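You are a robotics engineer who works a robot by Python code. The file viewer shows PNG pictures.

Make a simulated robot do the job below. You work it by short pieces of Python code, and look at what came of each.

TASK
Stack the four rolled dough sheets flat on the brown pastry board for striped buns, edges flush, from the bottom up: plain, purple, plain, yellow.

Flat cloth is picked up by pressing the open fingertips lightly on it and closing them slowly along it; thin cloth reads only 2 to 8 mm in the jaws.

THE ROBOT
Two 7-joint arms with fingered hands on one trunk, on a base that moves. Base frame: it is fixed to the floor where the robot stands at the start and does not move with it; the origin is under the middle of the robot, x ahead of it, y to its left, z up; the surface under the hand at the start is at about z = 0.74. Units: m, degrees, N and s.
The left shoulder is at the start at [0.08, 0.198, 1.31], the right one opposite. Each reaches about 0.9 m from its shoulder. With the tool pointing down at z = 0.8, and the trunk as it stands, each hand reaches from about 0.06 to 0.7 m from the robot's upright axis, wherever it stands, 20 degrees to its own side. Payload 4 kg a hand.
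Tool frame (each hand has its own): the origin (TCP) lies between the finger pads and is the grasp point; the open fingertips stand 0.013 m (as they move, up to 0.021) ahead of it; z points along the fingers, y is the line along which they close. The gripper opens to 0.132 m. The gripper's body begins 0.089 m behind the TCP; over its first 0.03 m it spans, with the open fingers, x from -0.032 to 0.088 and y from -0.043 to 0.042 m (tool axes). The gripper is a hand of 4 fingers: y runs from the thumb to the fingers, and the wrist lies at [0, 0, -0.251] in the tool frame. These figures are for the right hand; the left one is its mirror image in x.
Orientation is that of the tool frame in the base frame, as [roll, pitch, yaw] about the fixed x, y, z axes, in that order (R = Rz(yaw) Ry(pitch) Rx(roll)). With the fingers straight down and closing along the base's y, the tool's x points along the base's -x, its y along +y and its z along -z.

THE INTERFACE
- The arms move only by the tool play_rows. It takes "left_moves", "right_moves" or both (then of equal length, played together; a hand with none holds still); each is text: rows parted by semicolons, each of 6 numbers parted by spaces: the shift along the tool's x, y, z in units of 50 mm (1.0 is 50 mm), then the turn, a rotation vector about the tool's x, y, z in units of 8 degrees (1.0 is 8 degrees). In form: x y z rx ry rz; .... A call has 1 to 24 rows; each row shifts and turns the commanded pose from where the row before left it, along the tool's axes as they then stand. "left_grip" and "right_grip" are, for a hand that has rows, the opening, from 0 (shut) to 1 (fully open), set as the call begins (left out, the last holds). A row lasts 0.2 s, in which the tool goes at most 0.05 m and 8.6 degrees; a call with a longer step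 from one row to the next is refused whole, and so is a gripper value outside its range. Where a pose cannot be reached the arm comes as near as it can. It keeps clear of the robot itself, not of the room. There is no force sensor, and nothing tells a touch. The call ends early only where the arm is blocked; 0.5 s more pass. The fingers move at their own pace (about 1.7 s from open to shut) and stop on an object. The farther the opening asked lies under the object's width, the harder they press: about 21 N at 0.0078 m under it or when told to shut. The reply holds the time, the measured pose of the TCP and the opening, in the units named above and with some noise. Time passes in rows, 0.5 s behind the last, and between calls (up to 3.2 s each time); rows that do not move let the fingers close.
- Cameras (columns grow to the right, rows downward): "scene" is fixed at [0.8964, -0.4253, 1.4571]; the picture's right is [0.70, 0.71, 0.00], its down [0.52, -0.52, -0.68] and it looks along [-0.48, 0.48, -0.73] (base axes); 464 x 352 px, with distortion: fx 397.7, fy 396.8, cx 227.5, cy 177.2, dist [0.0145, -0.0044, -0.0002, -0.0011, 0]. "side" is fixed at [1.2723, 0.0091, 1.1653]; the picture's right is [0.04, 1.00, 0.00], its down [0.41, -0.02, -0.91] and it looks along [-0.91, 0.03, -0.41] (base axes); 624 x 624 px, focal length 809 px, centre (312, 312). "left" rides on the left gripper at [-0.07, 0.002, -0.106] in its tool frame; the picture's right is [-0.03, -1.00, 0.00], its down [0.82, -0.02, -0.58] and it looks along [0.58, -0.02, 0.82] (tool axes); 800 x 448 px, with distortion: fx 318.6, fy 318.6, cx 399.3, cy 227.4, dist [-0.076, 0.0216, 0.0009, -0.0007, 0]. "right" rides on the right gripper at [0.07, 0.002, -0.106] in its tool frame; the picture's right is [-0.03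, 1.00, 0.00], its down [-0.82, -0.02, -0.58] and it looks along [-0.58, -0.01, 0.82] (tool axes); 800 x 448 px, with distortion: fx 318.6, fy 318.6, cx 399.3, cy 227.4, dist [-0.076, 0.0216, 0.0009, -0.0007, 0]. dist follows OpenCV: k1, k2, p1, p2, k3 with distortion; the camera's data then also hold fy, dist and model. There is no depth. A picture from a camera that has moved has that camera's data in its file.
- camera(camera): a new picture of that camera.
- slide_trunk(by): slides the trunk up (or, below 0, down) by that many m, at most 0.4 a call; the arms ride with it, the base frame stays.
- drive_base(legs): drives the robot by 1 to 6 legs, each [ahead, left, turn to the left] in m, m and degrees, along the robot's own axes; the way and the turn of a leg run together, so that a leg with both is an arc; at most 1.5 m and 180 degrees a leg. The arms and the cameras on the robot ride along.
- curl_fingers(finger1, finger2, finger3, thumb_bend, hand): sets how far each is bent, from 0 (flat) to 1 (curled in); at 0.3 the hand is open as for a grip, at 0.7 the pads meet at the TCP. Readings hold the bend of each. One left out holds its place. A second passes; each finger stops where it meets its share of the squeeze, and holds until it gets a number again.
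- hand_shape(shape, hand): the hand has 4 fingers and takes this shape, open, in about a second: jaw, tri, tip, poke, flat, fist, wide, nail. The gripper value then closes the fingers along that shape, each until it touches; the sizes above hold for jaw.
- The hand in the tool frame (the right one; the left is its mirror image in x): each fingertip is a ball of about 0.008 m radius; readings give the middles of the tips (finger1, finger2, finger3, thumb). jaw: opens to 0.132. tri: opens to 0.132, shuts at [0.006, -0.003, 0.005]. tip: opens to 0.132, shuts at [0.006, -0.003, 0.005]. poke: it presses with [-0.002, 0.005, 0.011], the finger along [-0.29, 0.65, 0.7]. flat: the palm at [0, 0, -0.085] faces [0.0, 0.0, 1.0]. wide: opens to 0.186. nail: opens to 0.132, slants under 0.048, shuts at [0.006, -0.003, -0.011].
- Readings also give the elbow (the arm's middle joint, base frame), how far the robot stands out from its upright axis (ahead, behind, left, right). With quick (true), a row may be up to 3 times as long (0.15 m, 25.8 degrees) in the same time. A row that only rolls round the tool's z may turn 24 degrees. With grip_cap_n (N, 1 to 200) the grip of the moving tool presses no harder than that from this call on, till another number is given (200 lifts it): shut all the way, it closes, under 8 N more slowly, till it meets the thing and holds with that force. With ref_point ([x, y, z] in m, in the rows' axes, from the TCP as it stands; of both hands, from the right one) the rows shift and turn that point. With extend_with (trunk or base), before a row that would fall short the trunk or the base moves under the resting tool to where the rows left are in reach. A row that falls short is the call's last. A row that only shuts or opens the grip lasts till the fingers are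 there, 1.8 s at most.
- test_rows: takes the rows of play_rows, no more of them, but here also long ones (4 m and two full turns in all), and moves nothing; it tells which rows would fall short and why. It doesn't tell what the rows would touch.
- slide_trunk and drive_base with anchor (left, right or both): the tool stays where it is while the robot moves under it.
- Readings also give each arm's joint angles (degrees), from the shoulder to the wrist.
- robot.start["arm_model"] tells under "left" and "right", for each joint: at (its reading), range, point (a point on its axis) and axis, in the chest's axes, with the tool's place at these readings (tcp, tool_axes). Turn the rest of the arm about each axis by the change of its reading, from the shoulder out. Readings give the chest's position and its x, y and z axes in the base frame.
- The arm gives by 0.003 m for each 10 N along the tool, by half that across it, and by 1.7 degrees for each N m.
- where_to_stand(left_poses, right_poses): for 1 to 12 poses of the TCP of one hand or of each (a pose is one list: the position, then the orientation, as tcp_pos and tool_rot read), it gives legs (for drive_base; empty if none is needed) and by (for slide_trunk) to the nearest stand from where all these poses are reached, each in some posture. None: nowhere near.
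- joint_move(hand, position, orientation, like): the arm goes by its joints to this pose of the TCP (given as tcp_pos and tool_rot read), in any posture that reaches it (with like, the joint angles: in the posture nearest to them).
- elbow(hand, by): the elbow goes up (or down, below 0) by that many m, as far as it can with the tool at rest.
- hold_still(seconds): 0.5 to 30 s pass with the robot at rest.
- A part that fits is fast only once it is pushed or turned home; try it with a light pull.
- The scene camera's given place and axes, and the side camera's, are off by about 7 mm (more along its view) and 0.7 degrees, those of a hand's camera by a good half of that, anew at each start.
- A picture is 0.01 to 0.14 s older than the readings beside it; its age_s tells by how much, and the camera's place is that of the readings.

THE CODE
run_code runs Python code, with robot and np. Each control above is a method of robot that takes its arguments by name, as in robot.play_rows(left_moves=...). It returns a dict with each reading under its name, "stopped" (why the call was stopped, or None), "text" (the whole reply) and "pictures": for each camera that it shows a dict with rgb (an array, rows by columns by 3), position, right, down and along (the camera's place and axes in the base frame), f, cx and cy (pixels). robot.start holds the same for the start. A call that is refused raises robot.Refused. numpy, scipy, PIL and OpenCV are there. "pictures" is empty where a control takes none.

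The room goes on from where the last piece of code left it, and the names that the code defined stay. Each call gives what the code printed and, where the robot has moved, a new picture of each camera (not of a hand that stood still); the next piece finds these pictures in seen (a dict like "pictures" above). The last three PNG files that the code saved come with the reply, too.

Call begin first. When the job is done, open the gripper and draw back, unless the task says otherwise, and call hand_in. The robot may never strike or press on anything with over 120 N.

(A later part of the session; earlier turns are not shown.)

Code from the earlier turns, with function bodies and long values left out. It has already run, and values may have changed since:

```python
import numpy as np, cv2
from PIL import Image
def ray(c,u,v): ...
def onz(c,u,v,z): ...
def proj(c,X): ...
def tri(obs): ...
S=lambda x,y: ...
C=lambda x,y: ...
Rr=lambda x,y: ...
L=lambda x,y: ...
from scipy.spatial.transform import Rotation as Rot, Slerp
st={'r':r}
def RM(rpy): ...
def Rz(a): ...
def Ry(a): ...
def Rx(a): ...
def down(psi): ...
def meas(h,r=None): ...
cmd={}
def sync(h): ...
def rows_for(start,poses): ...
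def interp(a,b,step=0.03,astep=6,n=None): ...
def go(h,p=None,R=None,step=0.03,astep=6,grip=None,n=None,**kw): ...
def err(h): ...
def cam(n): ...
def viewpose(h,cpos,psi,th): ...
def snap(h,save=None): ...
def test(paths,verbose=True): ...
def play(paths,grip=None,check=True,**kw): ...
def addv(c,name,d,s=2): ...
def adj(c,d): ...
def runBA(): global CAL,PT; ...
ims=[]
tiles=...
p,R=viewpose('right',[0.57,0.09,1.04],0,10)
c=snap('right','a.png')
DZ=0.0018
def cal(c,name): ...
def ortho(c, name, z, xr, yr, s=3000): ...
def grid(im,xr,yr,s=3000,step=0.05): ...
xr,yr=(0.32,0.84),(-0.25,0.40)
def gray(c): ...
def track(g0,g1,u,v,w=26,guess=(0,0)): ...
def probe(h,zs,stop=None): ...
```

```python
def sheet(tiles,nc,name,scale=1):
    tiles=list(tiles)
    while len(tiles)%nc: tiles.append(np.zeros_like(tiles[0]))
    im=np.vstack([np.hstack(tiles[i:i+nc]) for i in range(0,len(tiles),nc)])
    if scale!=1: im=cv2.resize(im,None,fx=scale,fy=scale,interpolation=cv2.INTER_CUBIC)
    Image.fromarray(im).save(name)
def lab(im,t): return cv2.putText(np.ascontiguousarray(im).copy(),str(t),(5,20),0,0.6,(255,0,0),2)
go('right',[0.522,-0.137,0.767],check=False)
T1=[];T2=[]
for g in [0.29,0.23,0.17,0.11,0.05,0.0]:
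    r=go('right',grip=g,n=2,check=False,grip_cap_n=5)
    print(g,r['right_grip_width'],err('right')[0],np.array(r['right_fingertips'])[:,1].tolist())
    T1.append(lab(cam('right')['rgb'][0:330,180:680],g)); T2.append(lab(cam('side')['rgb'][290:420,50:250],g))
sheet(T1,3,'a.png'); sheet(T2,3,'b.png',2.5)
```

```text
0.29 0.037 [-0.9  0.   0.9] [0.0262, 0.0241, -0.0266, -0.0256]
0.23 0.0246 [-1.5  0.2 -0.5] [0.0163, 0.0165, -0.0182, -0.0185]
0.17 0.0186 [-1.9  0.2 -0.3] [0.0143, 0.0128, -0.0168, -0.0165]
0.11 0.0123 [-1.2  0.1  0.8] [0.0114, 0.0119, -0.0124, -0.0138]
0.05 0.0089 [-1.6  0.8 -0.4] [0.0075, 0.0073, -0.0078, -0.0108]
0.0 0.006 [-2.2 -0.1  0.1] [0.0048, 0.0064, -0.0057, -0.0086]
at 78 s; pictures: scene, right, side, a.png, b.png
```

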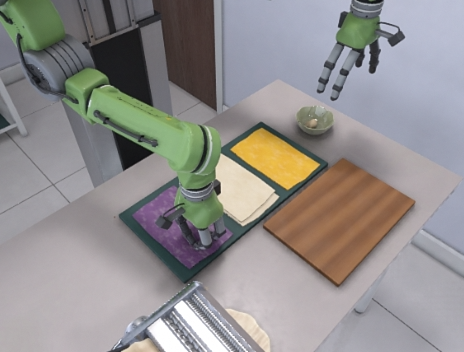

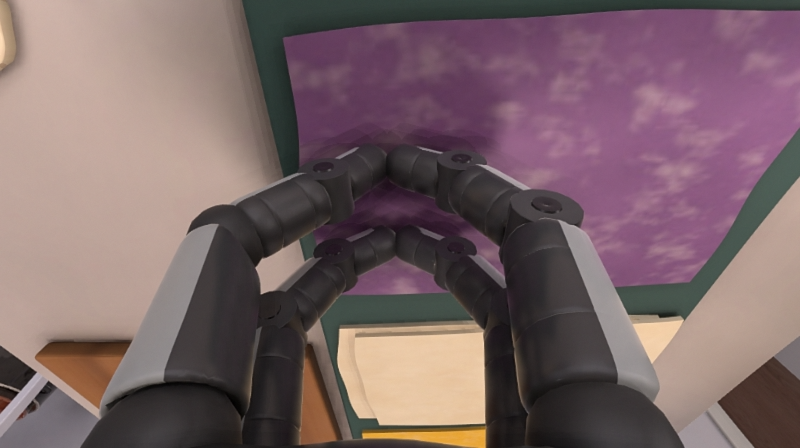

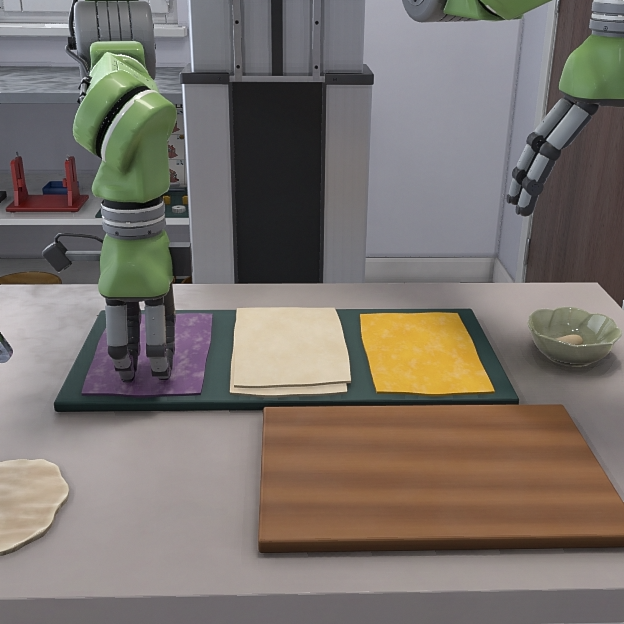

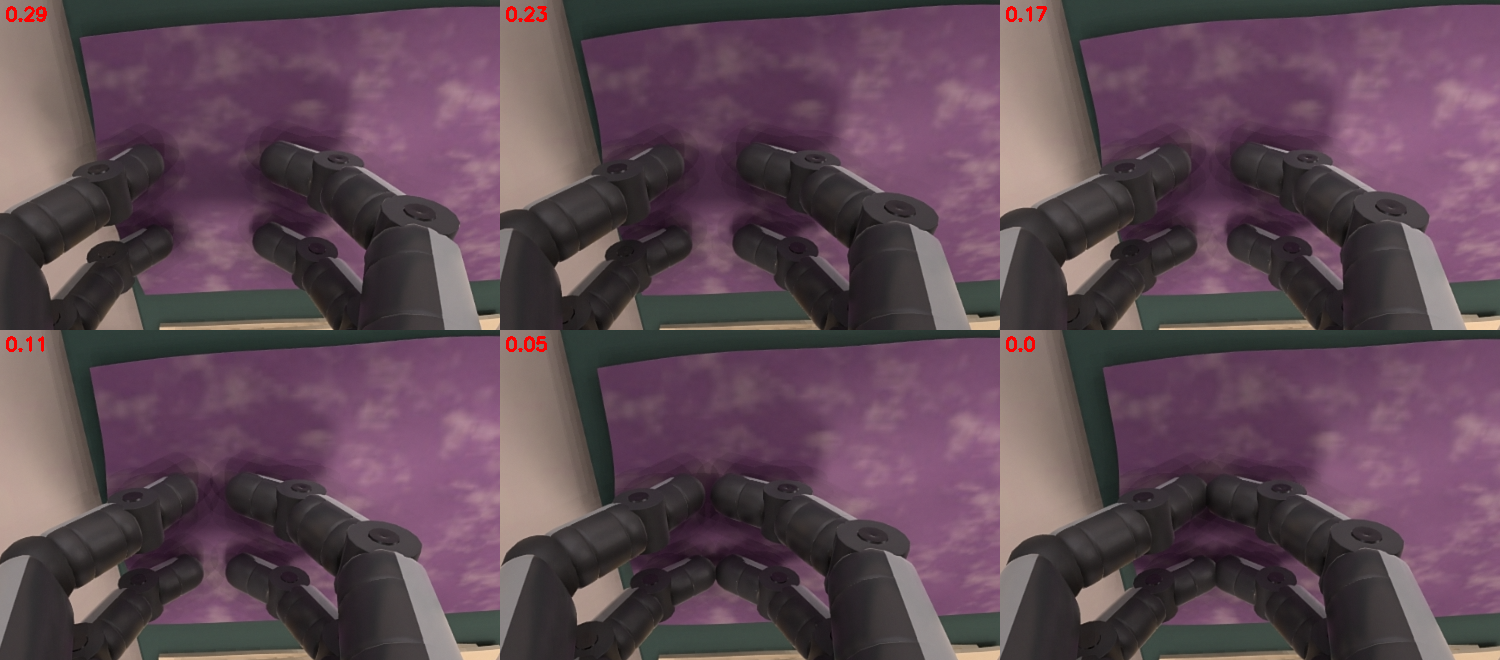

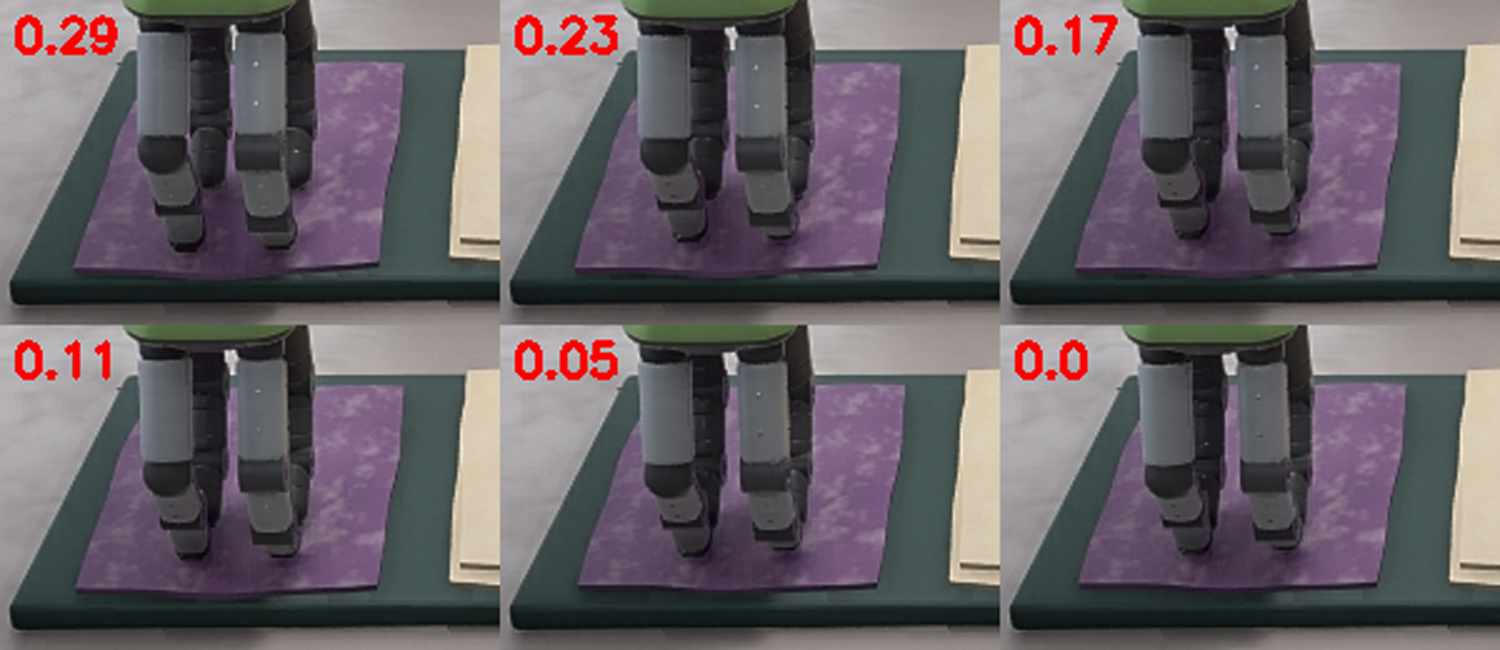

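```python
T1=[];T2=[]
for z in [0.767,0.775,0.787]:
    r=go('right',[0.522,-0.137,z],step=0.004,check=False)
    print(z,r['right_grip_width'],err('right')[0],r['right_fingertips'])
    T1.append(lab(cam('right')['rgb'][0:330,180:680],z)); T2.append(lab(cam('side')['rgb'][290:420,50:250],z))
sheet(T1,3,'a.png'); sheet(T2,3,'b.png',2.5)
```

```text
0.767 0.0059 [-2.3 -0.1  0.1] [[0.0182, 0.0048, 0.0032], [-0.0181, 0.0064, 0.0033], [-0.0173, -0.0057, 0.0027], [0.0171, -0.0086, 0.0045]]
0.775 0.0004 [-2.4  0.8 -0.1] [[0.0176, 0.0058, 0.0049], [-0.018, 0.0071, 0.0063], [-0.0178, -0.0061, 0.0056], [0.0185, -0.0084, 0.0053]]
0.787 0.0004 [-2.3  0.5  0.5] [[0.0186, 0.0052, 0.0046], [-0.0183, 0.0066, 0.0046], [-0.0177, -0.0044, 0.0055], [0.0187, -0.0068, 0.0053]]
at 80 s; pictures: scene, right, side, a.png, b.png
```

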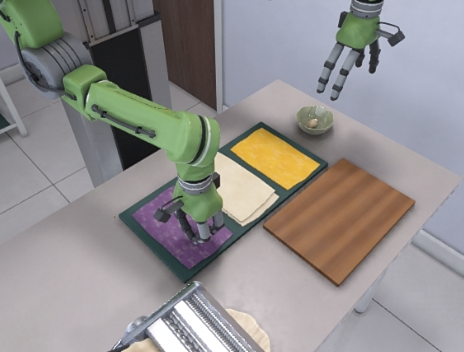

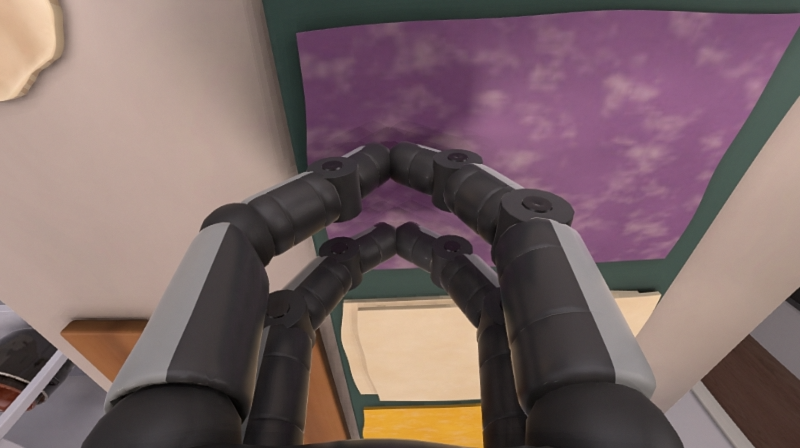

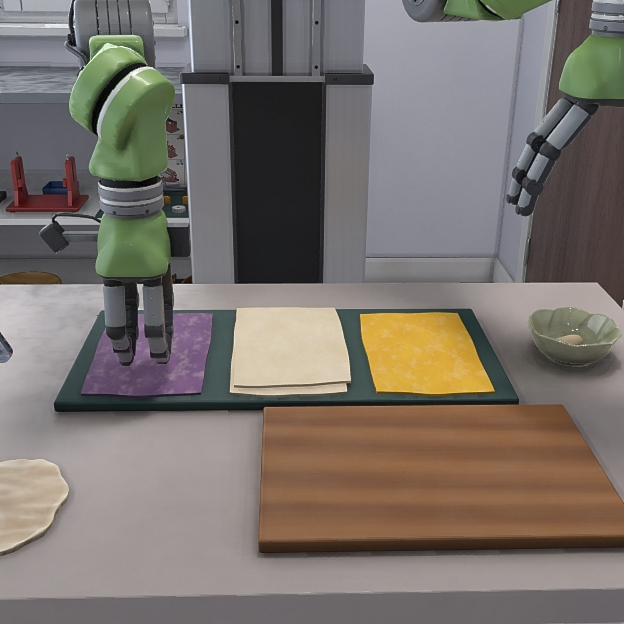

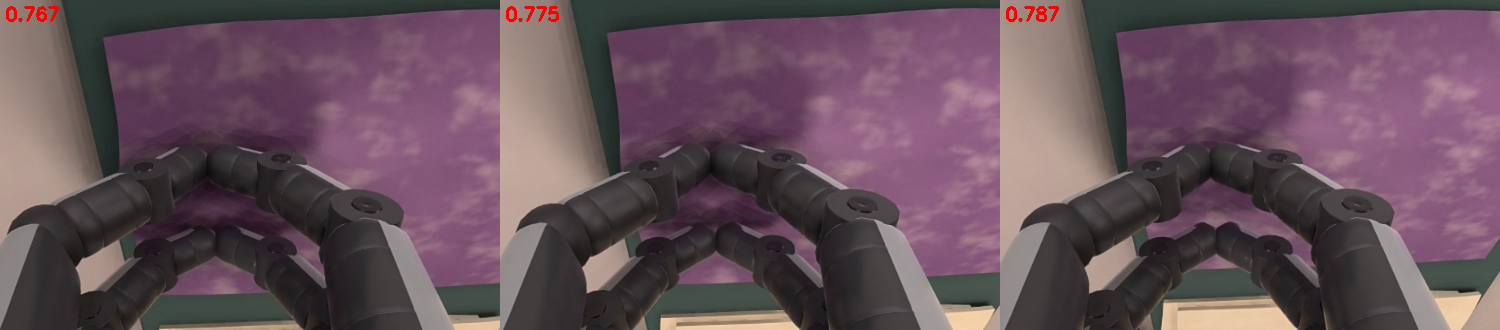

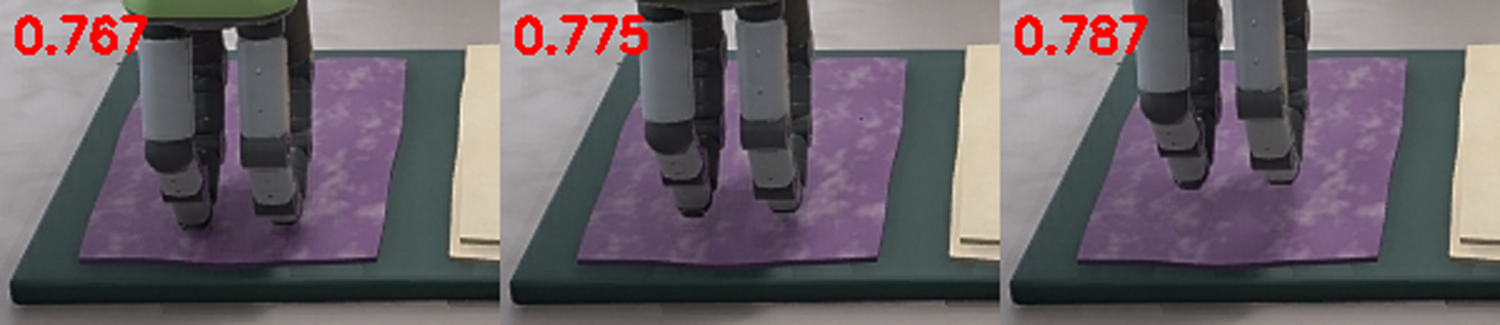

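```python
r=go('right',[0.507,-0.139,0.785],grip=0.55,n=5,grip_cap_n=200)
r=go('right',[0.507,-0.139,0.764],step=0.004,check=False)
print(r['right_grip_width'],err('right')[0],r['right_fingertips'])
T1=[lab(cam('right')['rgb'][0:330,180:680],'start')];T2=[lab(cam('side')['rgb'][290:420,50:250],'start')]
for g in [0.49,0.43]:
    r=go('right',grip=g,n=2,check=False)
    print(g,r['right_grip_width'],err('right')[0],np.array(r['right_fingertips'])[:,1:].T.tolist())
    T1.append(lab(cam('right')['rgb'][0:330,180:680],g)); T2.append(lab(cam('side')['rgb'][290:420,50:250],g))
sheet(T1,3,'a.png'); sheet(T2,3,'b.png',2.5)
```

```text
0.0718 [-1.8  2.2  4.6] [[0.0182, 0.0454, 0.0056], [-0.0177, 0.0447, 0.0049], [-0.0181, -0.0436, 0.0053], [0.0173, -0.0446, 0.0048]]
0.49 0.0253 [0.  0.8 1.5] [[0.0151, 0.0142, -0.0126, -0.0169], [0.0035, 0.004, 0.0025, 0.0028]]
0.43 0.0411 [-0.5  2.4  2. ] [[0.0188, 0.0192, -0.0188, -0.0273], [0.0022, 0.0028, 0.0025, 0.0035]]
at 86 s; pictures: scene, right, side, a.png, b.png
```

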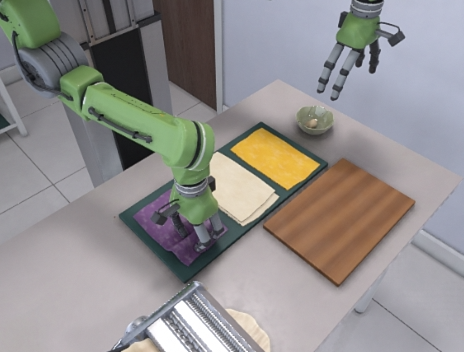

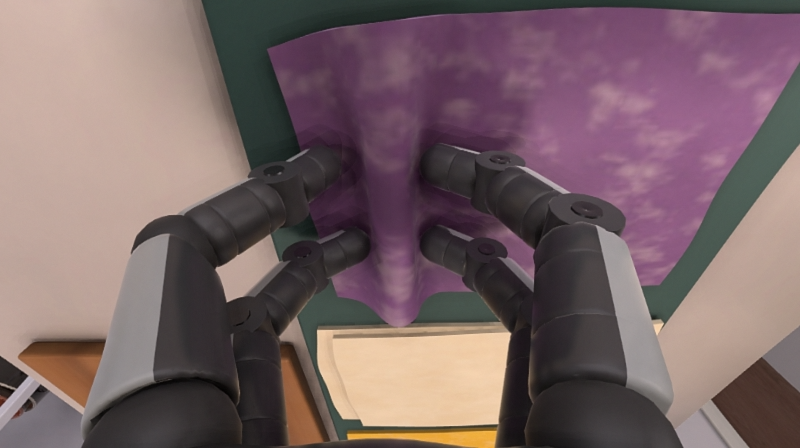

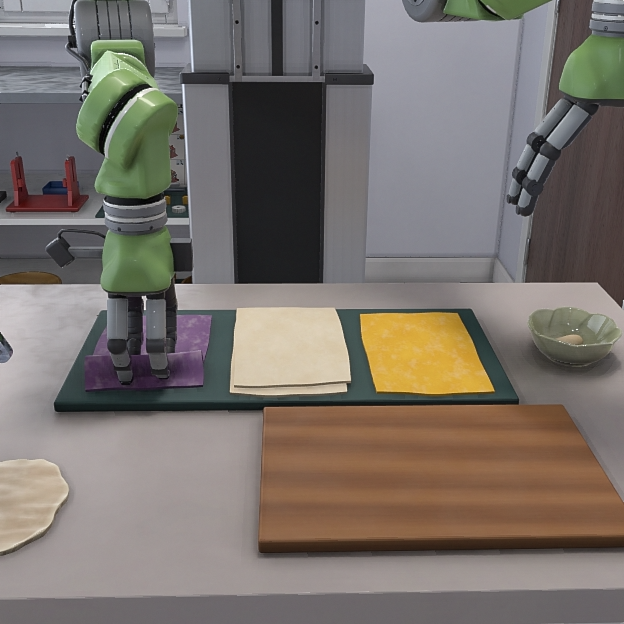

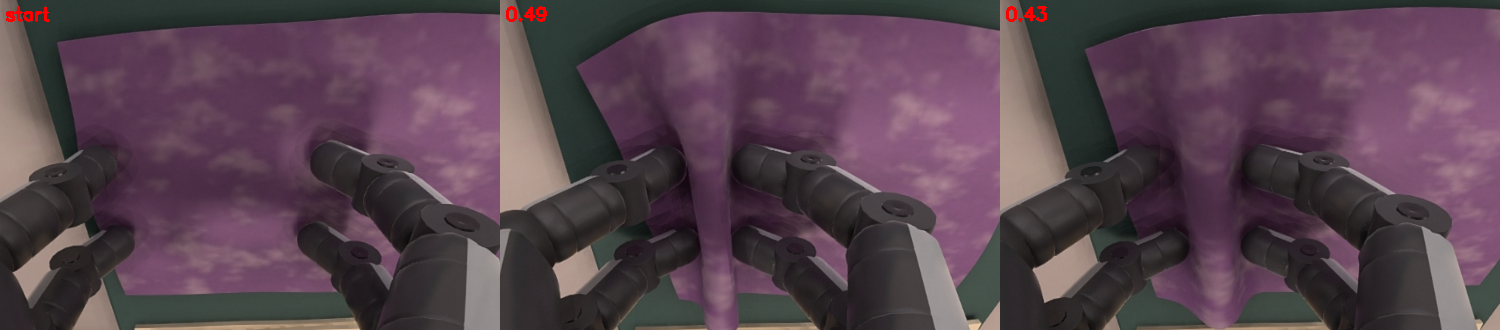

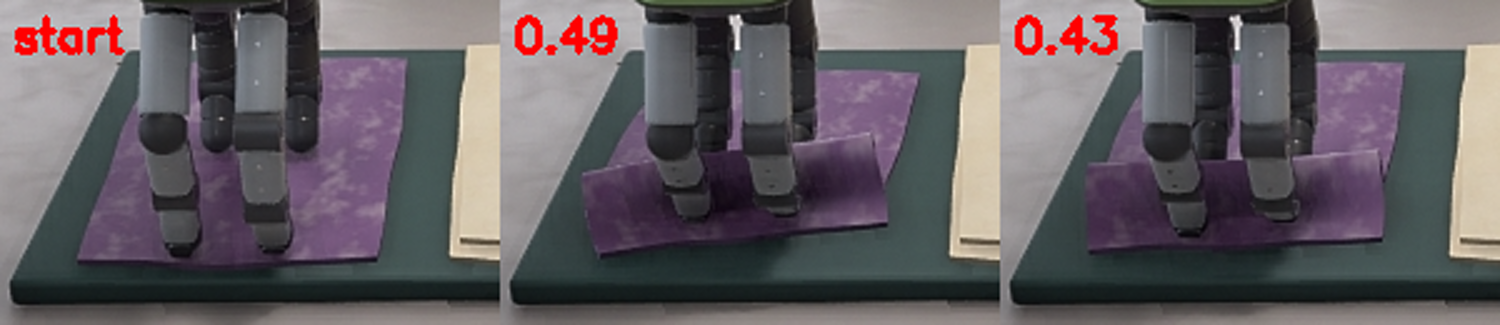

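```python
T1=[];T2=[];T3=[]
def rec(t,h='right',sb=(250,420,30,280),cb=(130,300,100,290)):
    T1.append(lab(cam(h)['rgb'][0:400,150:700],t)); T2.append(lab(cam('side')['rgb'][sb[0]:sb[1],sb[2]:sb[3]],t)); T3.append(lab(cam('scene')['rgb'][cb[0]:cb[1],cb[2]:cb[3]],t))
def show(nc=3,s2=2,s3=2.5):
    sheet(T1,nc,'a.png'); sheet(T2,nc,'b.png',s2); sheet(T3,nc,'c.png',s3); T1.clear();T2.clear();T3.clear()
def pr(h='right'):
    r=st['r']; print(cmd[h][0].round(4),r[h+'_grip_width'],err(h)[0],np.array(r[h+'_fingertips'])[:,1:].T.tolist())
r=go('right',grip=0.0,n=6,check=False,grip_cap_n=7); pr(); rec('shut')
go('right',[0.505,-0.139,0.785],step=0.005); pr(); rec('up 2')
go('right',[0.495,-0.139,0.815],step=0.006); pr(); rec('up 5')
show()
```

```text
[ 0.507 -0.139  0.764] 0.0162 [-0.6  2.4  2.3] [[0.0067, 0.01, -0.0102, -0.0125], [0.0022, 0.0031, 0.0033, 0.0026]]
[ 0.505 -0.139  0.785] 0.0123 [-1.2  2.2 -0.7] [[0.0074, 0.0104, -0.0108, -0.0124], [0.0033, 0.0045, 0.0034, 0.0044]]
[ 0.495 -0.139  0.815] 0.0123 [-1.   0.7  1.5] [[0.0074, 0.0104, -0.0108, -0.0124], [0.0033, 0.0045, 0.0034, 0.0044]]
at 91 s; pictures: scene, right, side, a.png, b.png, c.png
```

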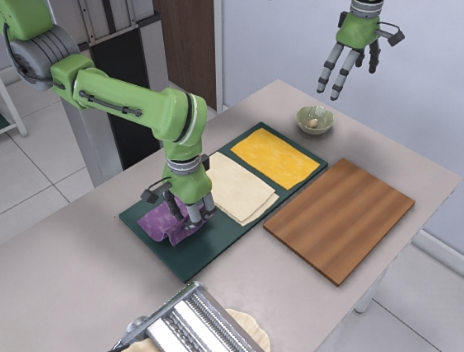

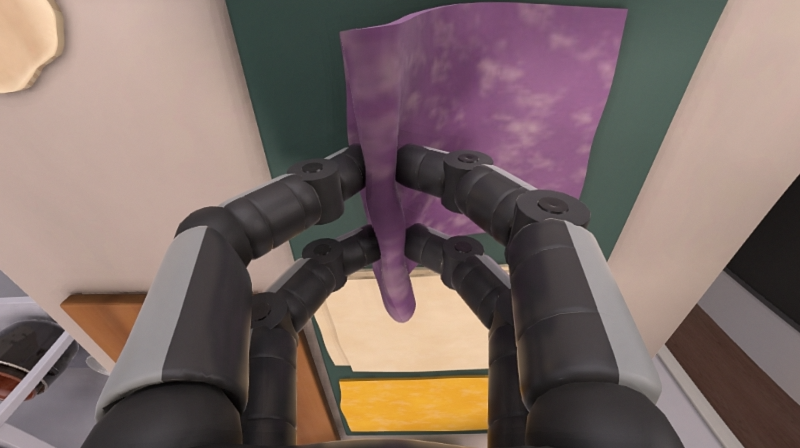

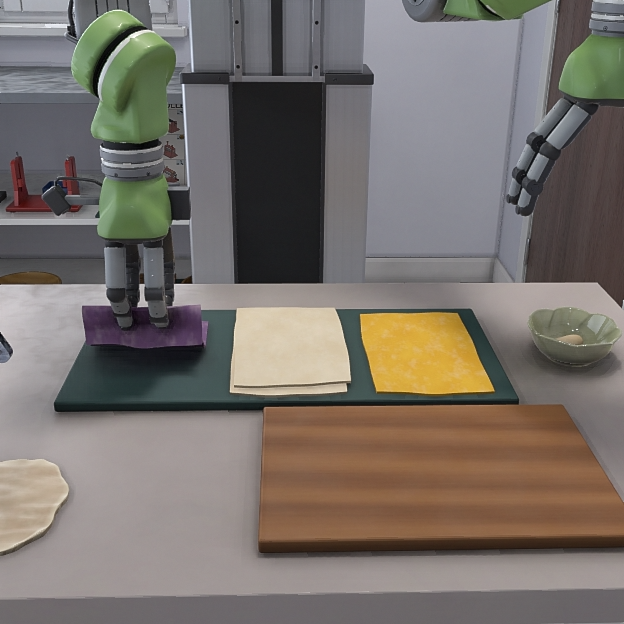

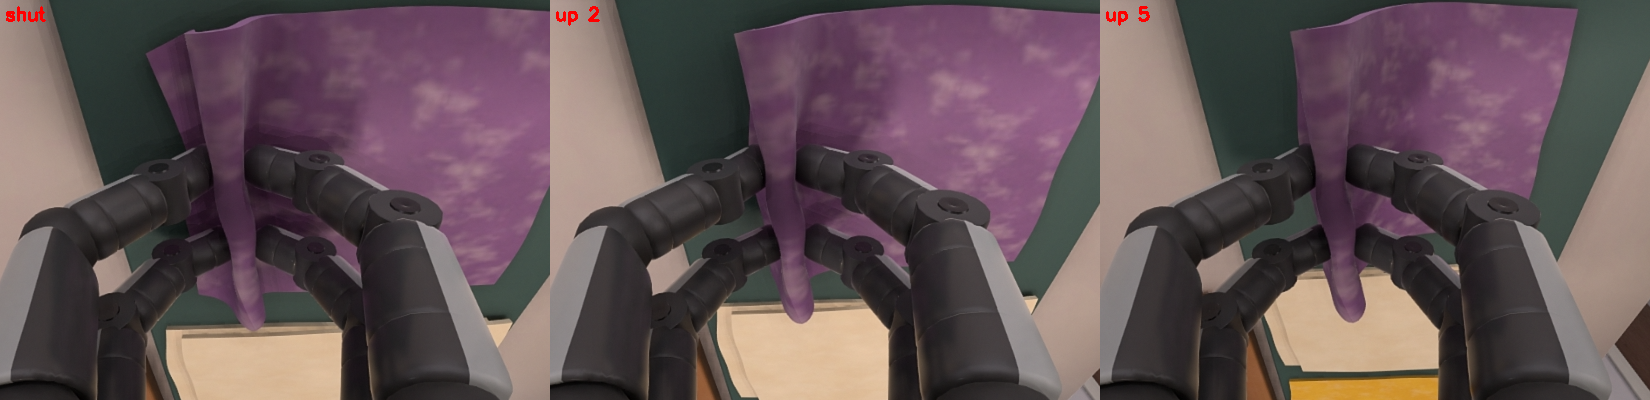

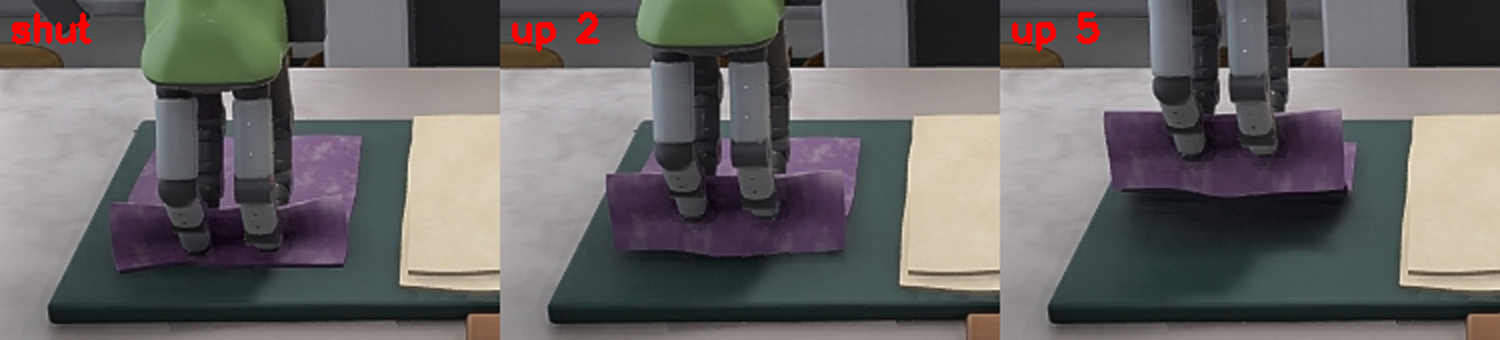

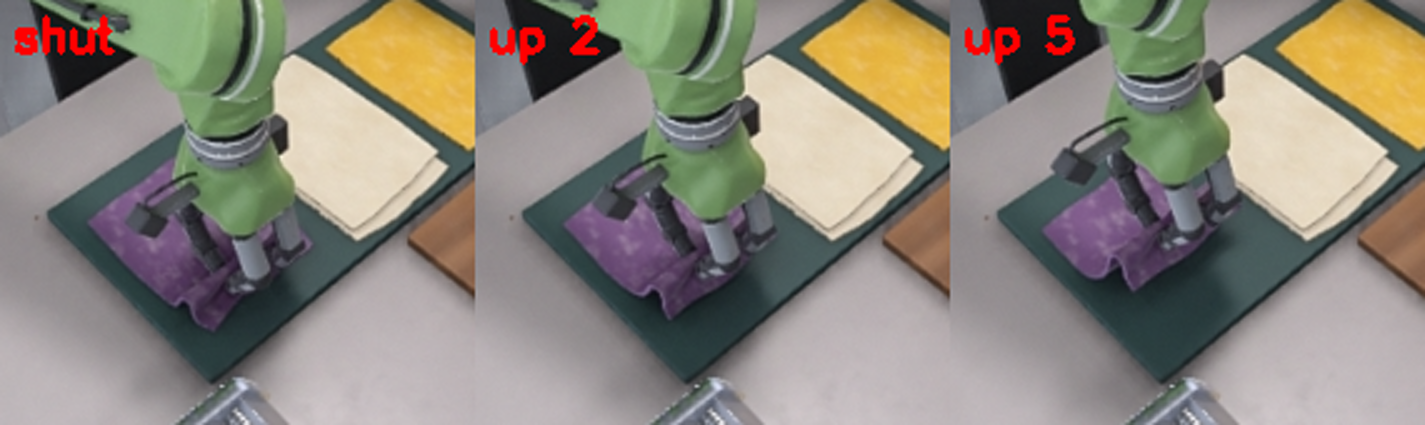

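```python
sb=(150,420,30,300);cb=(90,300,100,290)
go('right',[0.49,-0.139,0.85],step=0.008); pr(); rec('.85',sb=sb,cb=cb)
go('right',[0.49,-0.139,0.88],step=0.008); pr(); rec('.88',sb=sb,cb=cb)
go('right',[0.49,-0.139,0.91],step=0.008); pr(); rec('.91',sb=sb,cb=cb)
show()
```

```text
[ 0.49  -0.139  0.85 ] 0.0123 [-2.   0.5  0.2] [[0.0074, 0.0104, -0.0108, -0.0124], [0.0033, 0.0045, 0.0034, 0.0044]]
[ 0.49  -0.139  0.88 ] 0.0123 [-1.   1.6 -0.4] [[0.0074, 0.0104, -0.0108, -0.0124], [0.0033, 0.0045, 0.0034, 0.0044]]
[ 0.49  -0.139  0.91 ] 0.0123 [-0.6  1.4 -1. ] [[0.0074, 0.0104, -0.0108, -0.0124], [0.0033, 0.0045, 0.0034, 0.0044]]
at 96 s; pictures: scene, right, side, a.png, b.png, c.png
```

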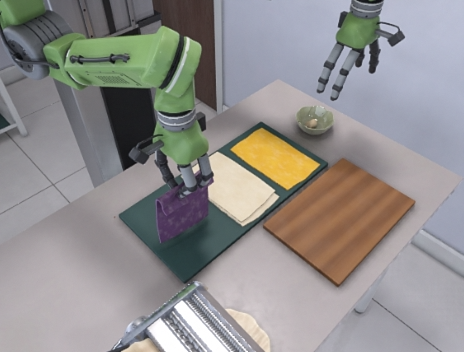

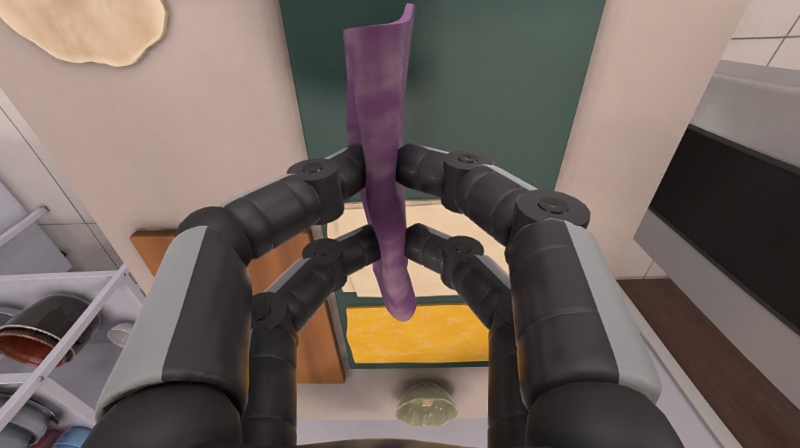

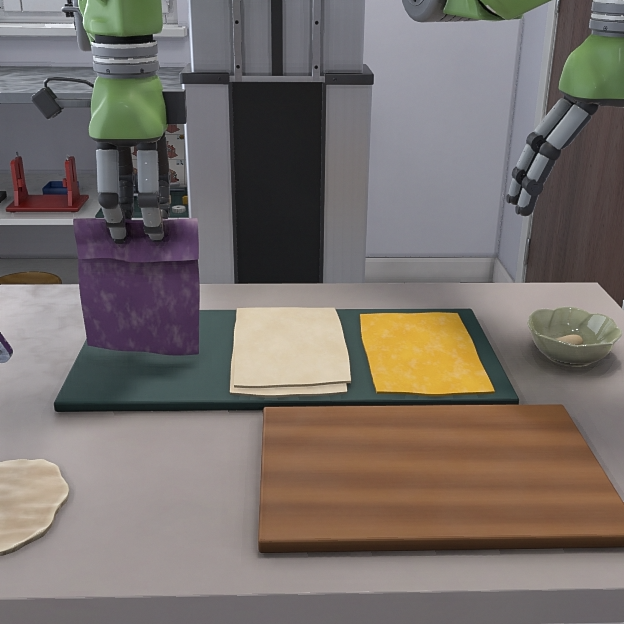

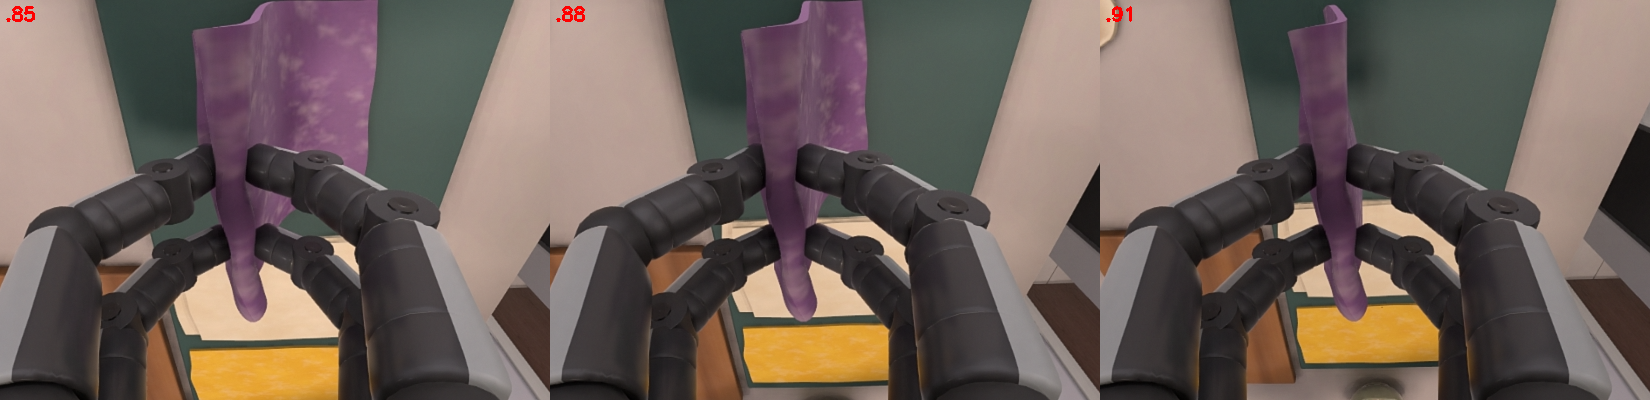

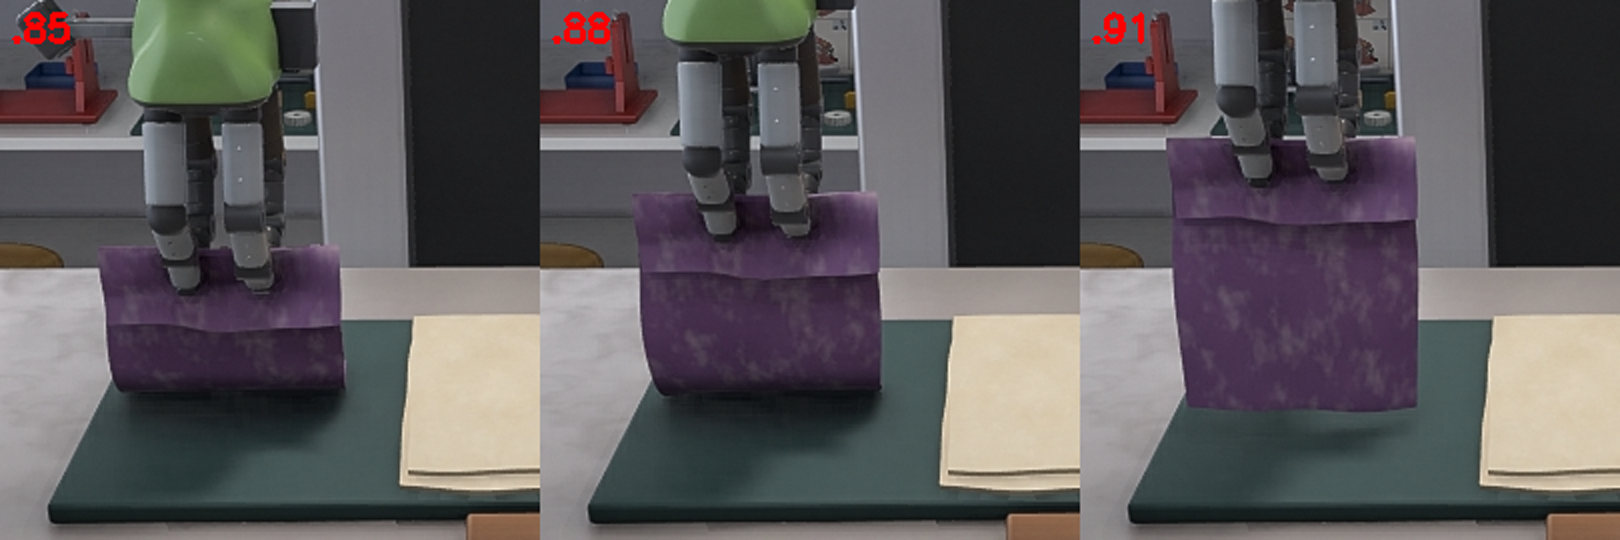

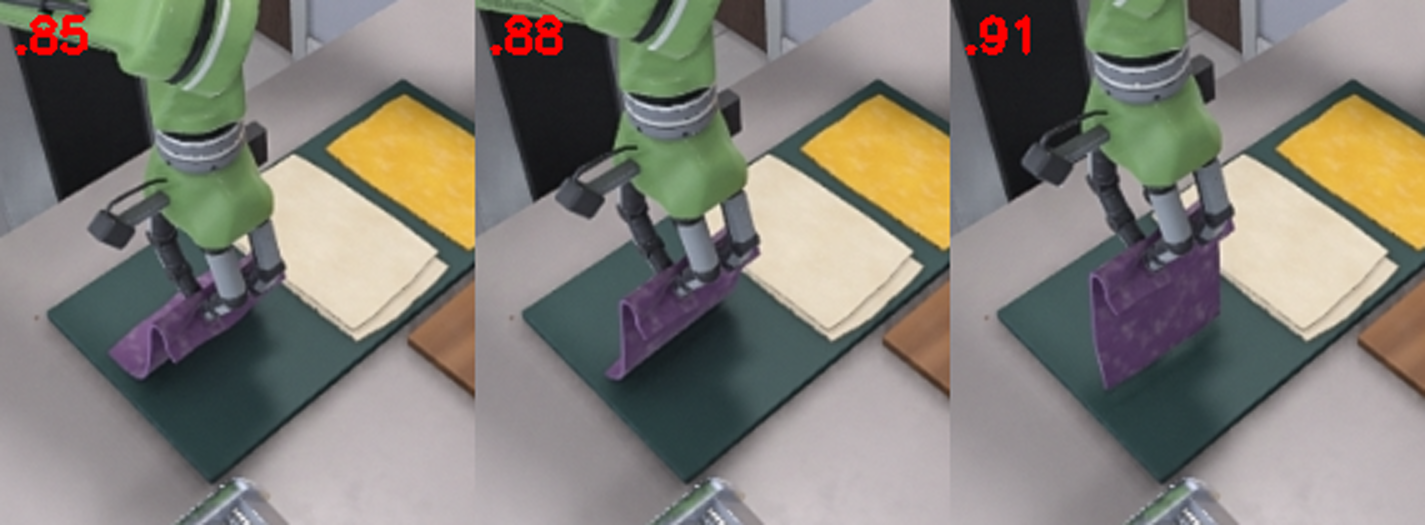

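```python
def zoom(c,box,s,name,step=10):
    u0,v0,u1,v1=box
    im=cv2.resize(np.ascontiguousarray(c['rgb'][v0:v1,u0:u1]),None,fx=s,fy=s,interpolation=cv2.INTER_CUBIC)
    for u in range((u0//step+1)*step,u1,step):
        x=int((u-u0+.5)*s); cv2.line(im,(x,0),(x,8),(255,0,0),1); cv2.putText(im,str(u),(x-12,20),0,0.4,(255,0,0),1)
    for v in range((v0//step+1)*step,v1,step):
        y=int((v-v0+.5)*s); cv2.line(im,(0,y),(8,y),(255,0,0),1); cv2.putText(im,str(v),(10,y+4),0,0.4,(255,0,0),1)
    if name: Image.fromarray(im).save(name)
    return im
sd=cam('side');sc=cam('scene')
a=zoom(sd,(60,200,220,370),5,None); b=zoom(sc,(140,165,230,250),10,None)
Image.fromarray(np.hstack([a,b])).save('a.png')
```

```text
at 98 s; pictures: a.png
```

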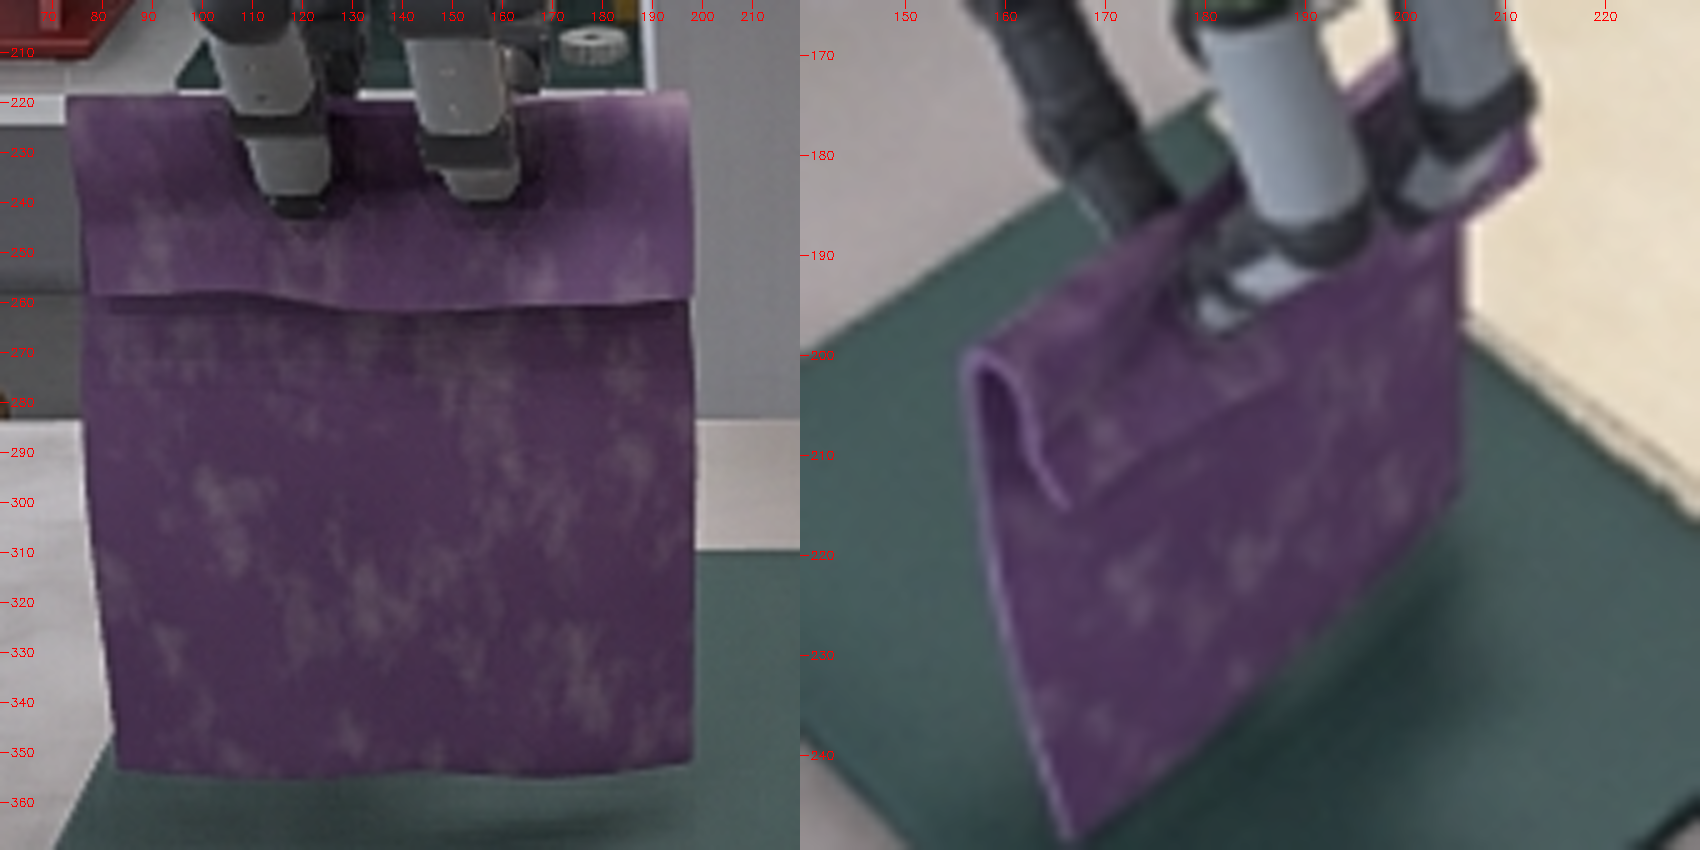

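```python
def px(a,box,s,off=0): return (box[0]+(a[0]-off+.5)/s-.5, box[1]+(a[1]+.5)/s-.5)
B1=(60,200,220,370);B2=(140,165,230,250)
for n,a,b in [('bot-',(116,767),(1070,845)),('bot+',(692,762),(1463,490)),('flap-',(91,295),(1070,507)),('flap+',(693,296),(1537,168)),('top-',(66,97),(972,352))]:
    print(n,tri([(cal(sd,'side'),*px(a,B1,5)),(cal(sc,'scene'),*px(b,B2,10,800))]))
tl=[]
for i in range(12):
    robot.hold_still(seconds=0.5); tl.append(lab(cv2.resize(cam('scene')['rgb'][170:260,140:230],None,fx=3,fy=3,interpolation=cv2.INTER_CUBIC),i))
sheet(tl,6,'a.png')
```

```text
bot- (array([ 0.49664127, -0.2072407 ,  0.77411065]), [0.2, 0.2])
bot+ (array([ 0.48068587, -0.08619164,  0.766141  ]), [0.1, 0.1])
flap- (array([ 0.50509608, -0.1980785 ,  0.8850406 ]), [0.5, 0.5])
flap+ (array([ 0.50123587, -0.07849211,  0.88237416]), [0.1, 0.1])
top- (array([ 0.49034014, -0.20282659,  0.92147313]), [0.1, 0.1])
at 105 s; pictures: scene, side, a.png
```

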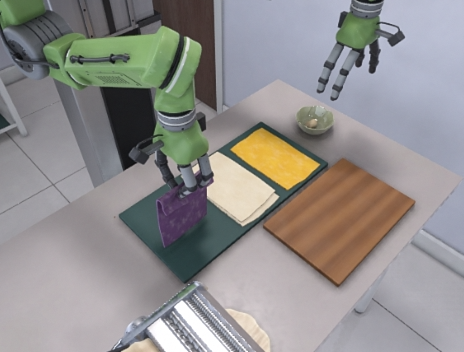

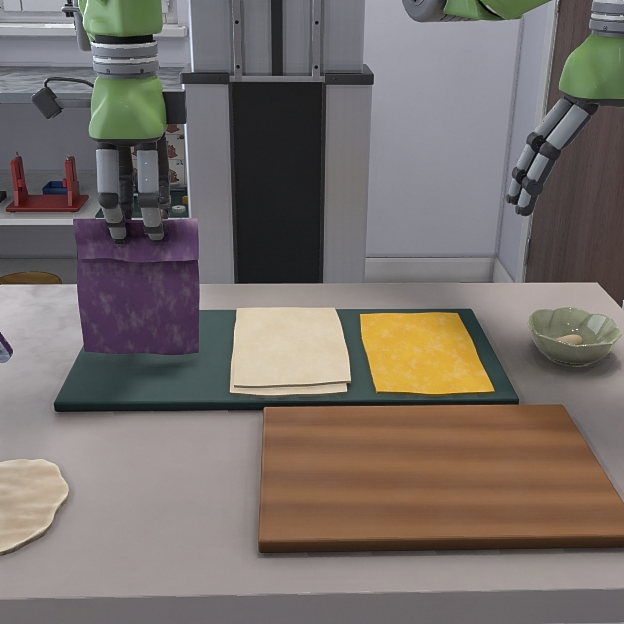

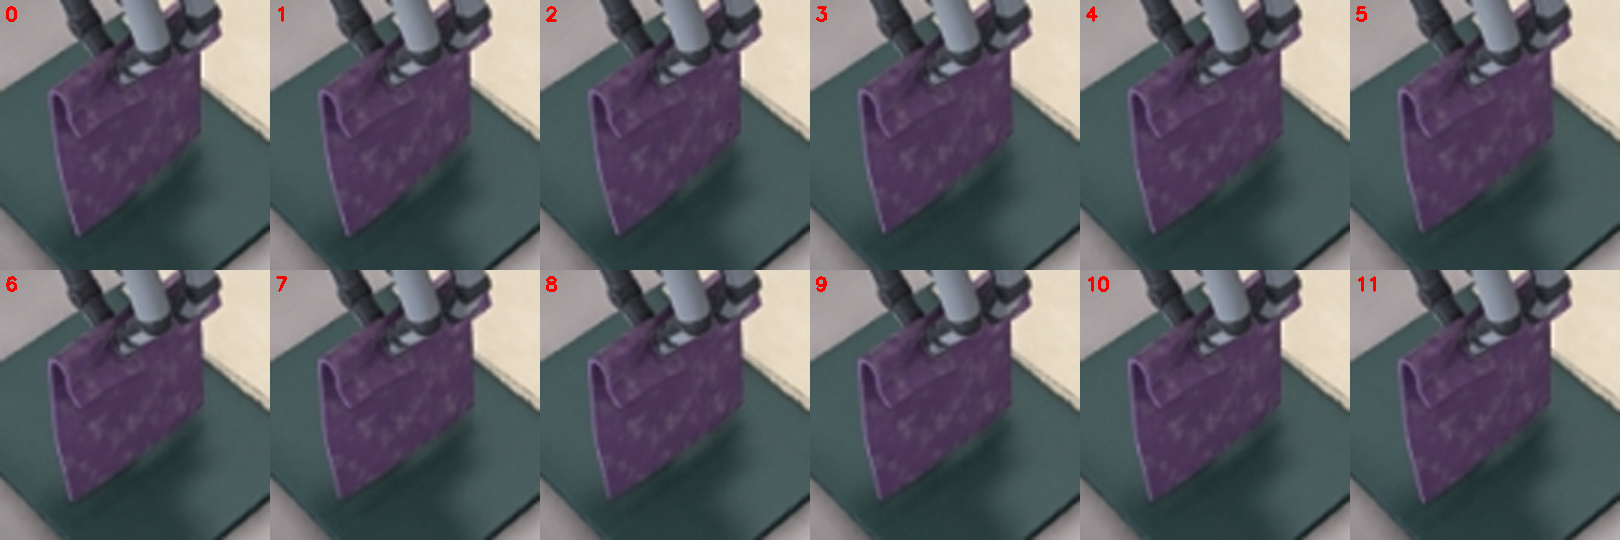

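```python
for x in [0.37,0.39,0.41,0.43]:
    print(x,test({'right':interp(cmd['right'],([x,-0.139,0.905],down(90)),0.02)})[0])
print(st['r']['text'])
```

```text
0.37 True
0.39 True
0.41 True
0.43 True
t: 95.7
left_tcp_pos: [0.5297, 0.3096, 0.9514]
left_tool_rot: [-180.0, -0.1, 179.9]
left_grip_width: 0.1313
left_shape: jaw
left_bend: [0.3, 0.3, 0.3, 0.3]
left_fingertips: [[-0.0182, 0.0738, 0.0046], [0.018, 0.0738, 0.0051], [0.0178, -0.0743, 0.0051], [-0.0182, -0.075, 0.005]]
left_joint angles: [20.2, -40.1, 79.0, 70.3, 125.7, 140.5, -164.5]
left_elbow: [0.2451, 0.208, 1.1368]
right_tcp_pos: [0.4894, -0.1376, 0.909]
right_tool_rot: [-179.9, 0.1, -90.2]
right_grip_width: 0.0123
right_shape: jaw
right_bend: [0.71, 0.7, 0.69, 0.66]
right_fingertips: [[0.017, 0.0074, 0.0033], [-0.018, 0.0104, 0.0045], [-0.0185, -0.0108, 0.0034], [0.019, -0.0124, 0.0044]]
right_joint angles: [-12.6, -41.0, 57.2, 92.9, 126.0, 140.3, -41.4]
right_elbow: [0.1939, -0.2046, 1.0953]
right joints allow a turn about the tool's z of: [230.0, -140.0]
trunk travel left (down, up): [-0.782, 0.058]
robot x, y, heading: [0.143, -0.0009, 0.0]
stands out: [0.481, 0.275, 0.393, 0.286]
chest position: [0.1437, -0.0006, 1.3731]
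chest axes: [[1.0, -0.0013, -0.0011], [0.0013, 1.0, -0.0003], [0.0011, 0.0003, 1.0]]
at 105 s; pictures: scene, side
```

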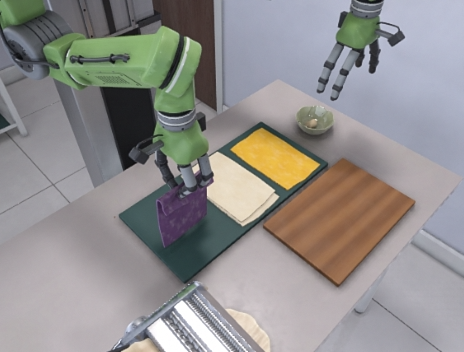

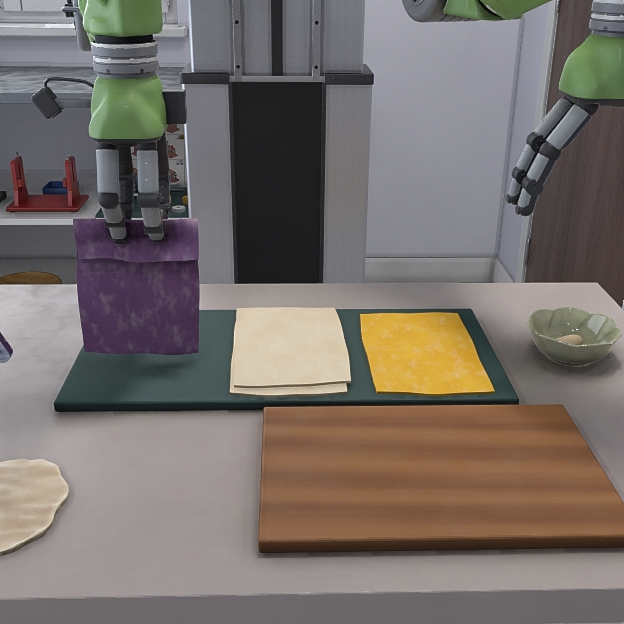

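```python
def smooth(h,p,R=None,n=12,**kw):
    p0,R0=cmd[h]; p=np.array(p,float); R=R0 if R is None else R
    w=Rot.from_matrix(R0.T@R).as_rotvec(); ps=[]
    for i in range(1,n+1):
        t=i/n; s=t*t*(3-2*t); ps.append((p0+(p-p0)*s,R0@Rot.from_rotvec(w*s).as_matrix()))
    return play({h:ps},**kw)
def wait(s): st['r']=robot.hold_still(seconds=s)
sb=(150,420,30,300);cb=(110,300,100,260)
smooth('right',[0.366,-0.134,0.905],n=16); wait(4); pr(); rec('hang',sb=sb,cb=cb)
x0=0.366; zs=0.755
for d,h_ in [(0,0.138),(0.015,0.132),(0.03,0.123),(0.06,0.095),(0.10,0.056)]:
    go('right',[x0+d,-0.134,zs+h_],step=0.006); pr(); rec('%.3f'%d,sb=sb,cb=cb)
show(3,2,3)
```

```text
[ 0.366 -0.134  0.905] 0.0123 [-2.1  0.8 -0.5] [[0.0074, 0.0104, -0.0108, -0.0138], [0.0033, 0.0045, 0.0034, 0.0043]]
[ 0.366 -0.134  0.893] 0.0123 [-0.3  3.   0.2] [[0.0074, 0.0104, -0.0108, -0.0138], [0.0033, 0.0045, 0.0034, 0.0043]]
[ 0.381 -0.134  0.887] 0.0123 [-0.2  2.6  1. ] [[0.0074, 0.0104, -0.0108, -0.0138], [0.0033, 0.0045, 0.0034, 0.0043]]
[ 0.396 -0.134  0.878] 0.0123 [-1.5  1.3 -0.4] [[0.0074, 0.0104, -0.0108, -0.0138], [0.0033, 0.0045, 0.0034, 0.0043]]
[ 0.426 -0.134  0.85 ] 0.0123 [-1.3  1.6 -0.4] [[0.0074, 0.0104, -0.0108, -0.0117], [0.0033, 0.0045, 0.0034, 0.0047]]
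[ 0.466 -0.134  0.811] 0.0123 [-0.4  1.9 -0.7] [[0.0074, 0.0104, -0.0108, -0.0117], [0.0033, 0.0045, 0.0034, 0.0047]]
at 121 s; pictures: scene, right, side, a.png, b.png, c.png
```

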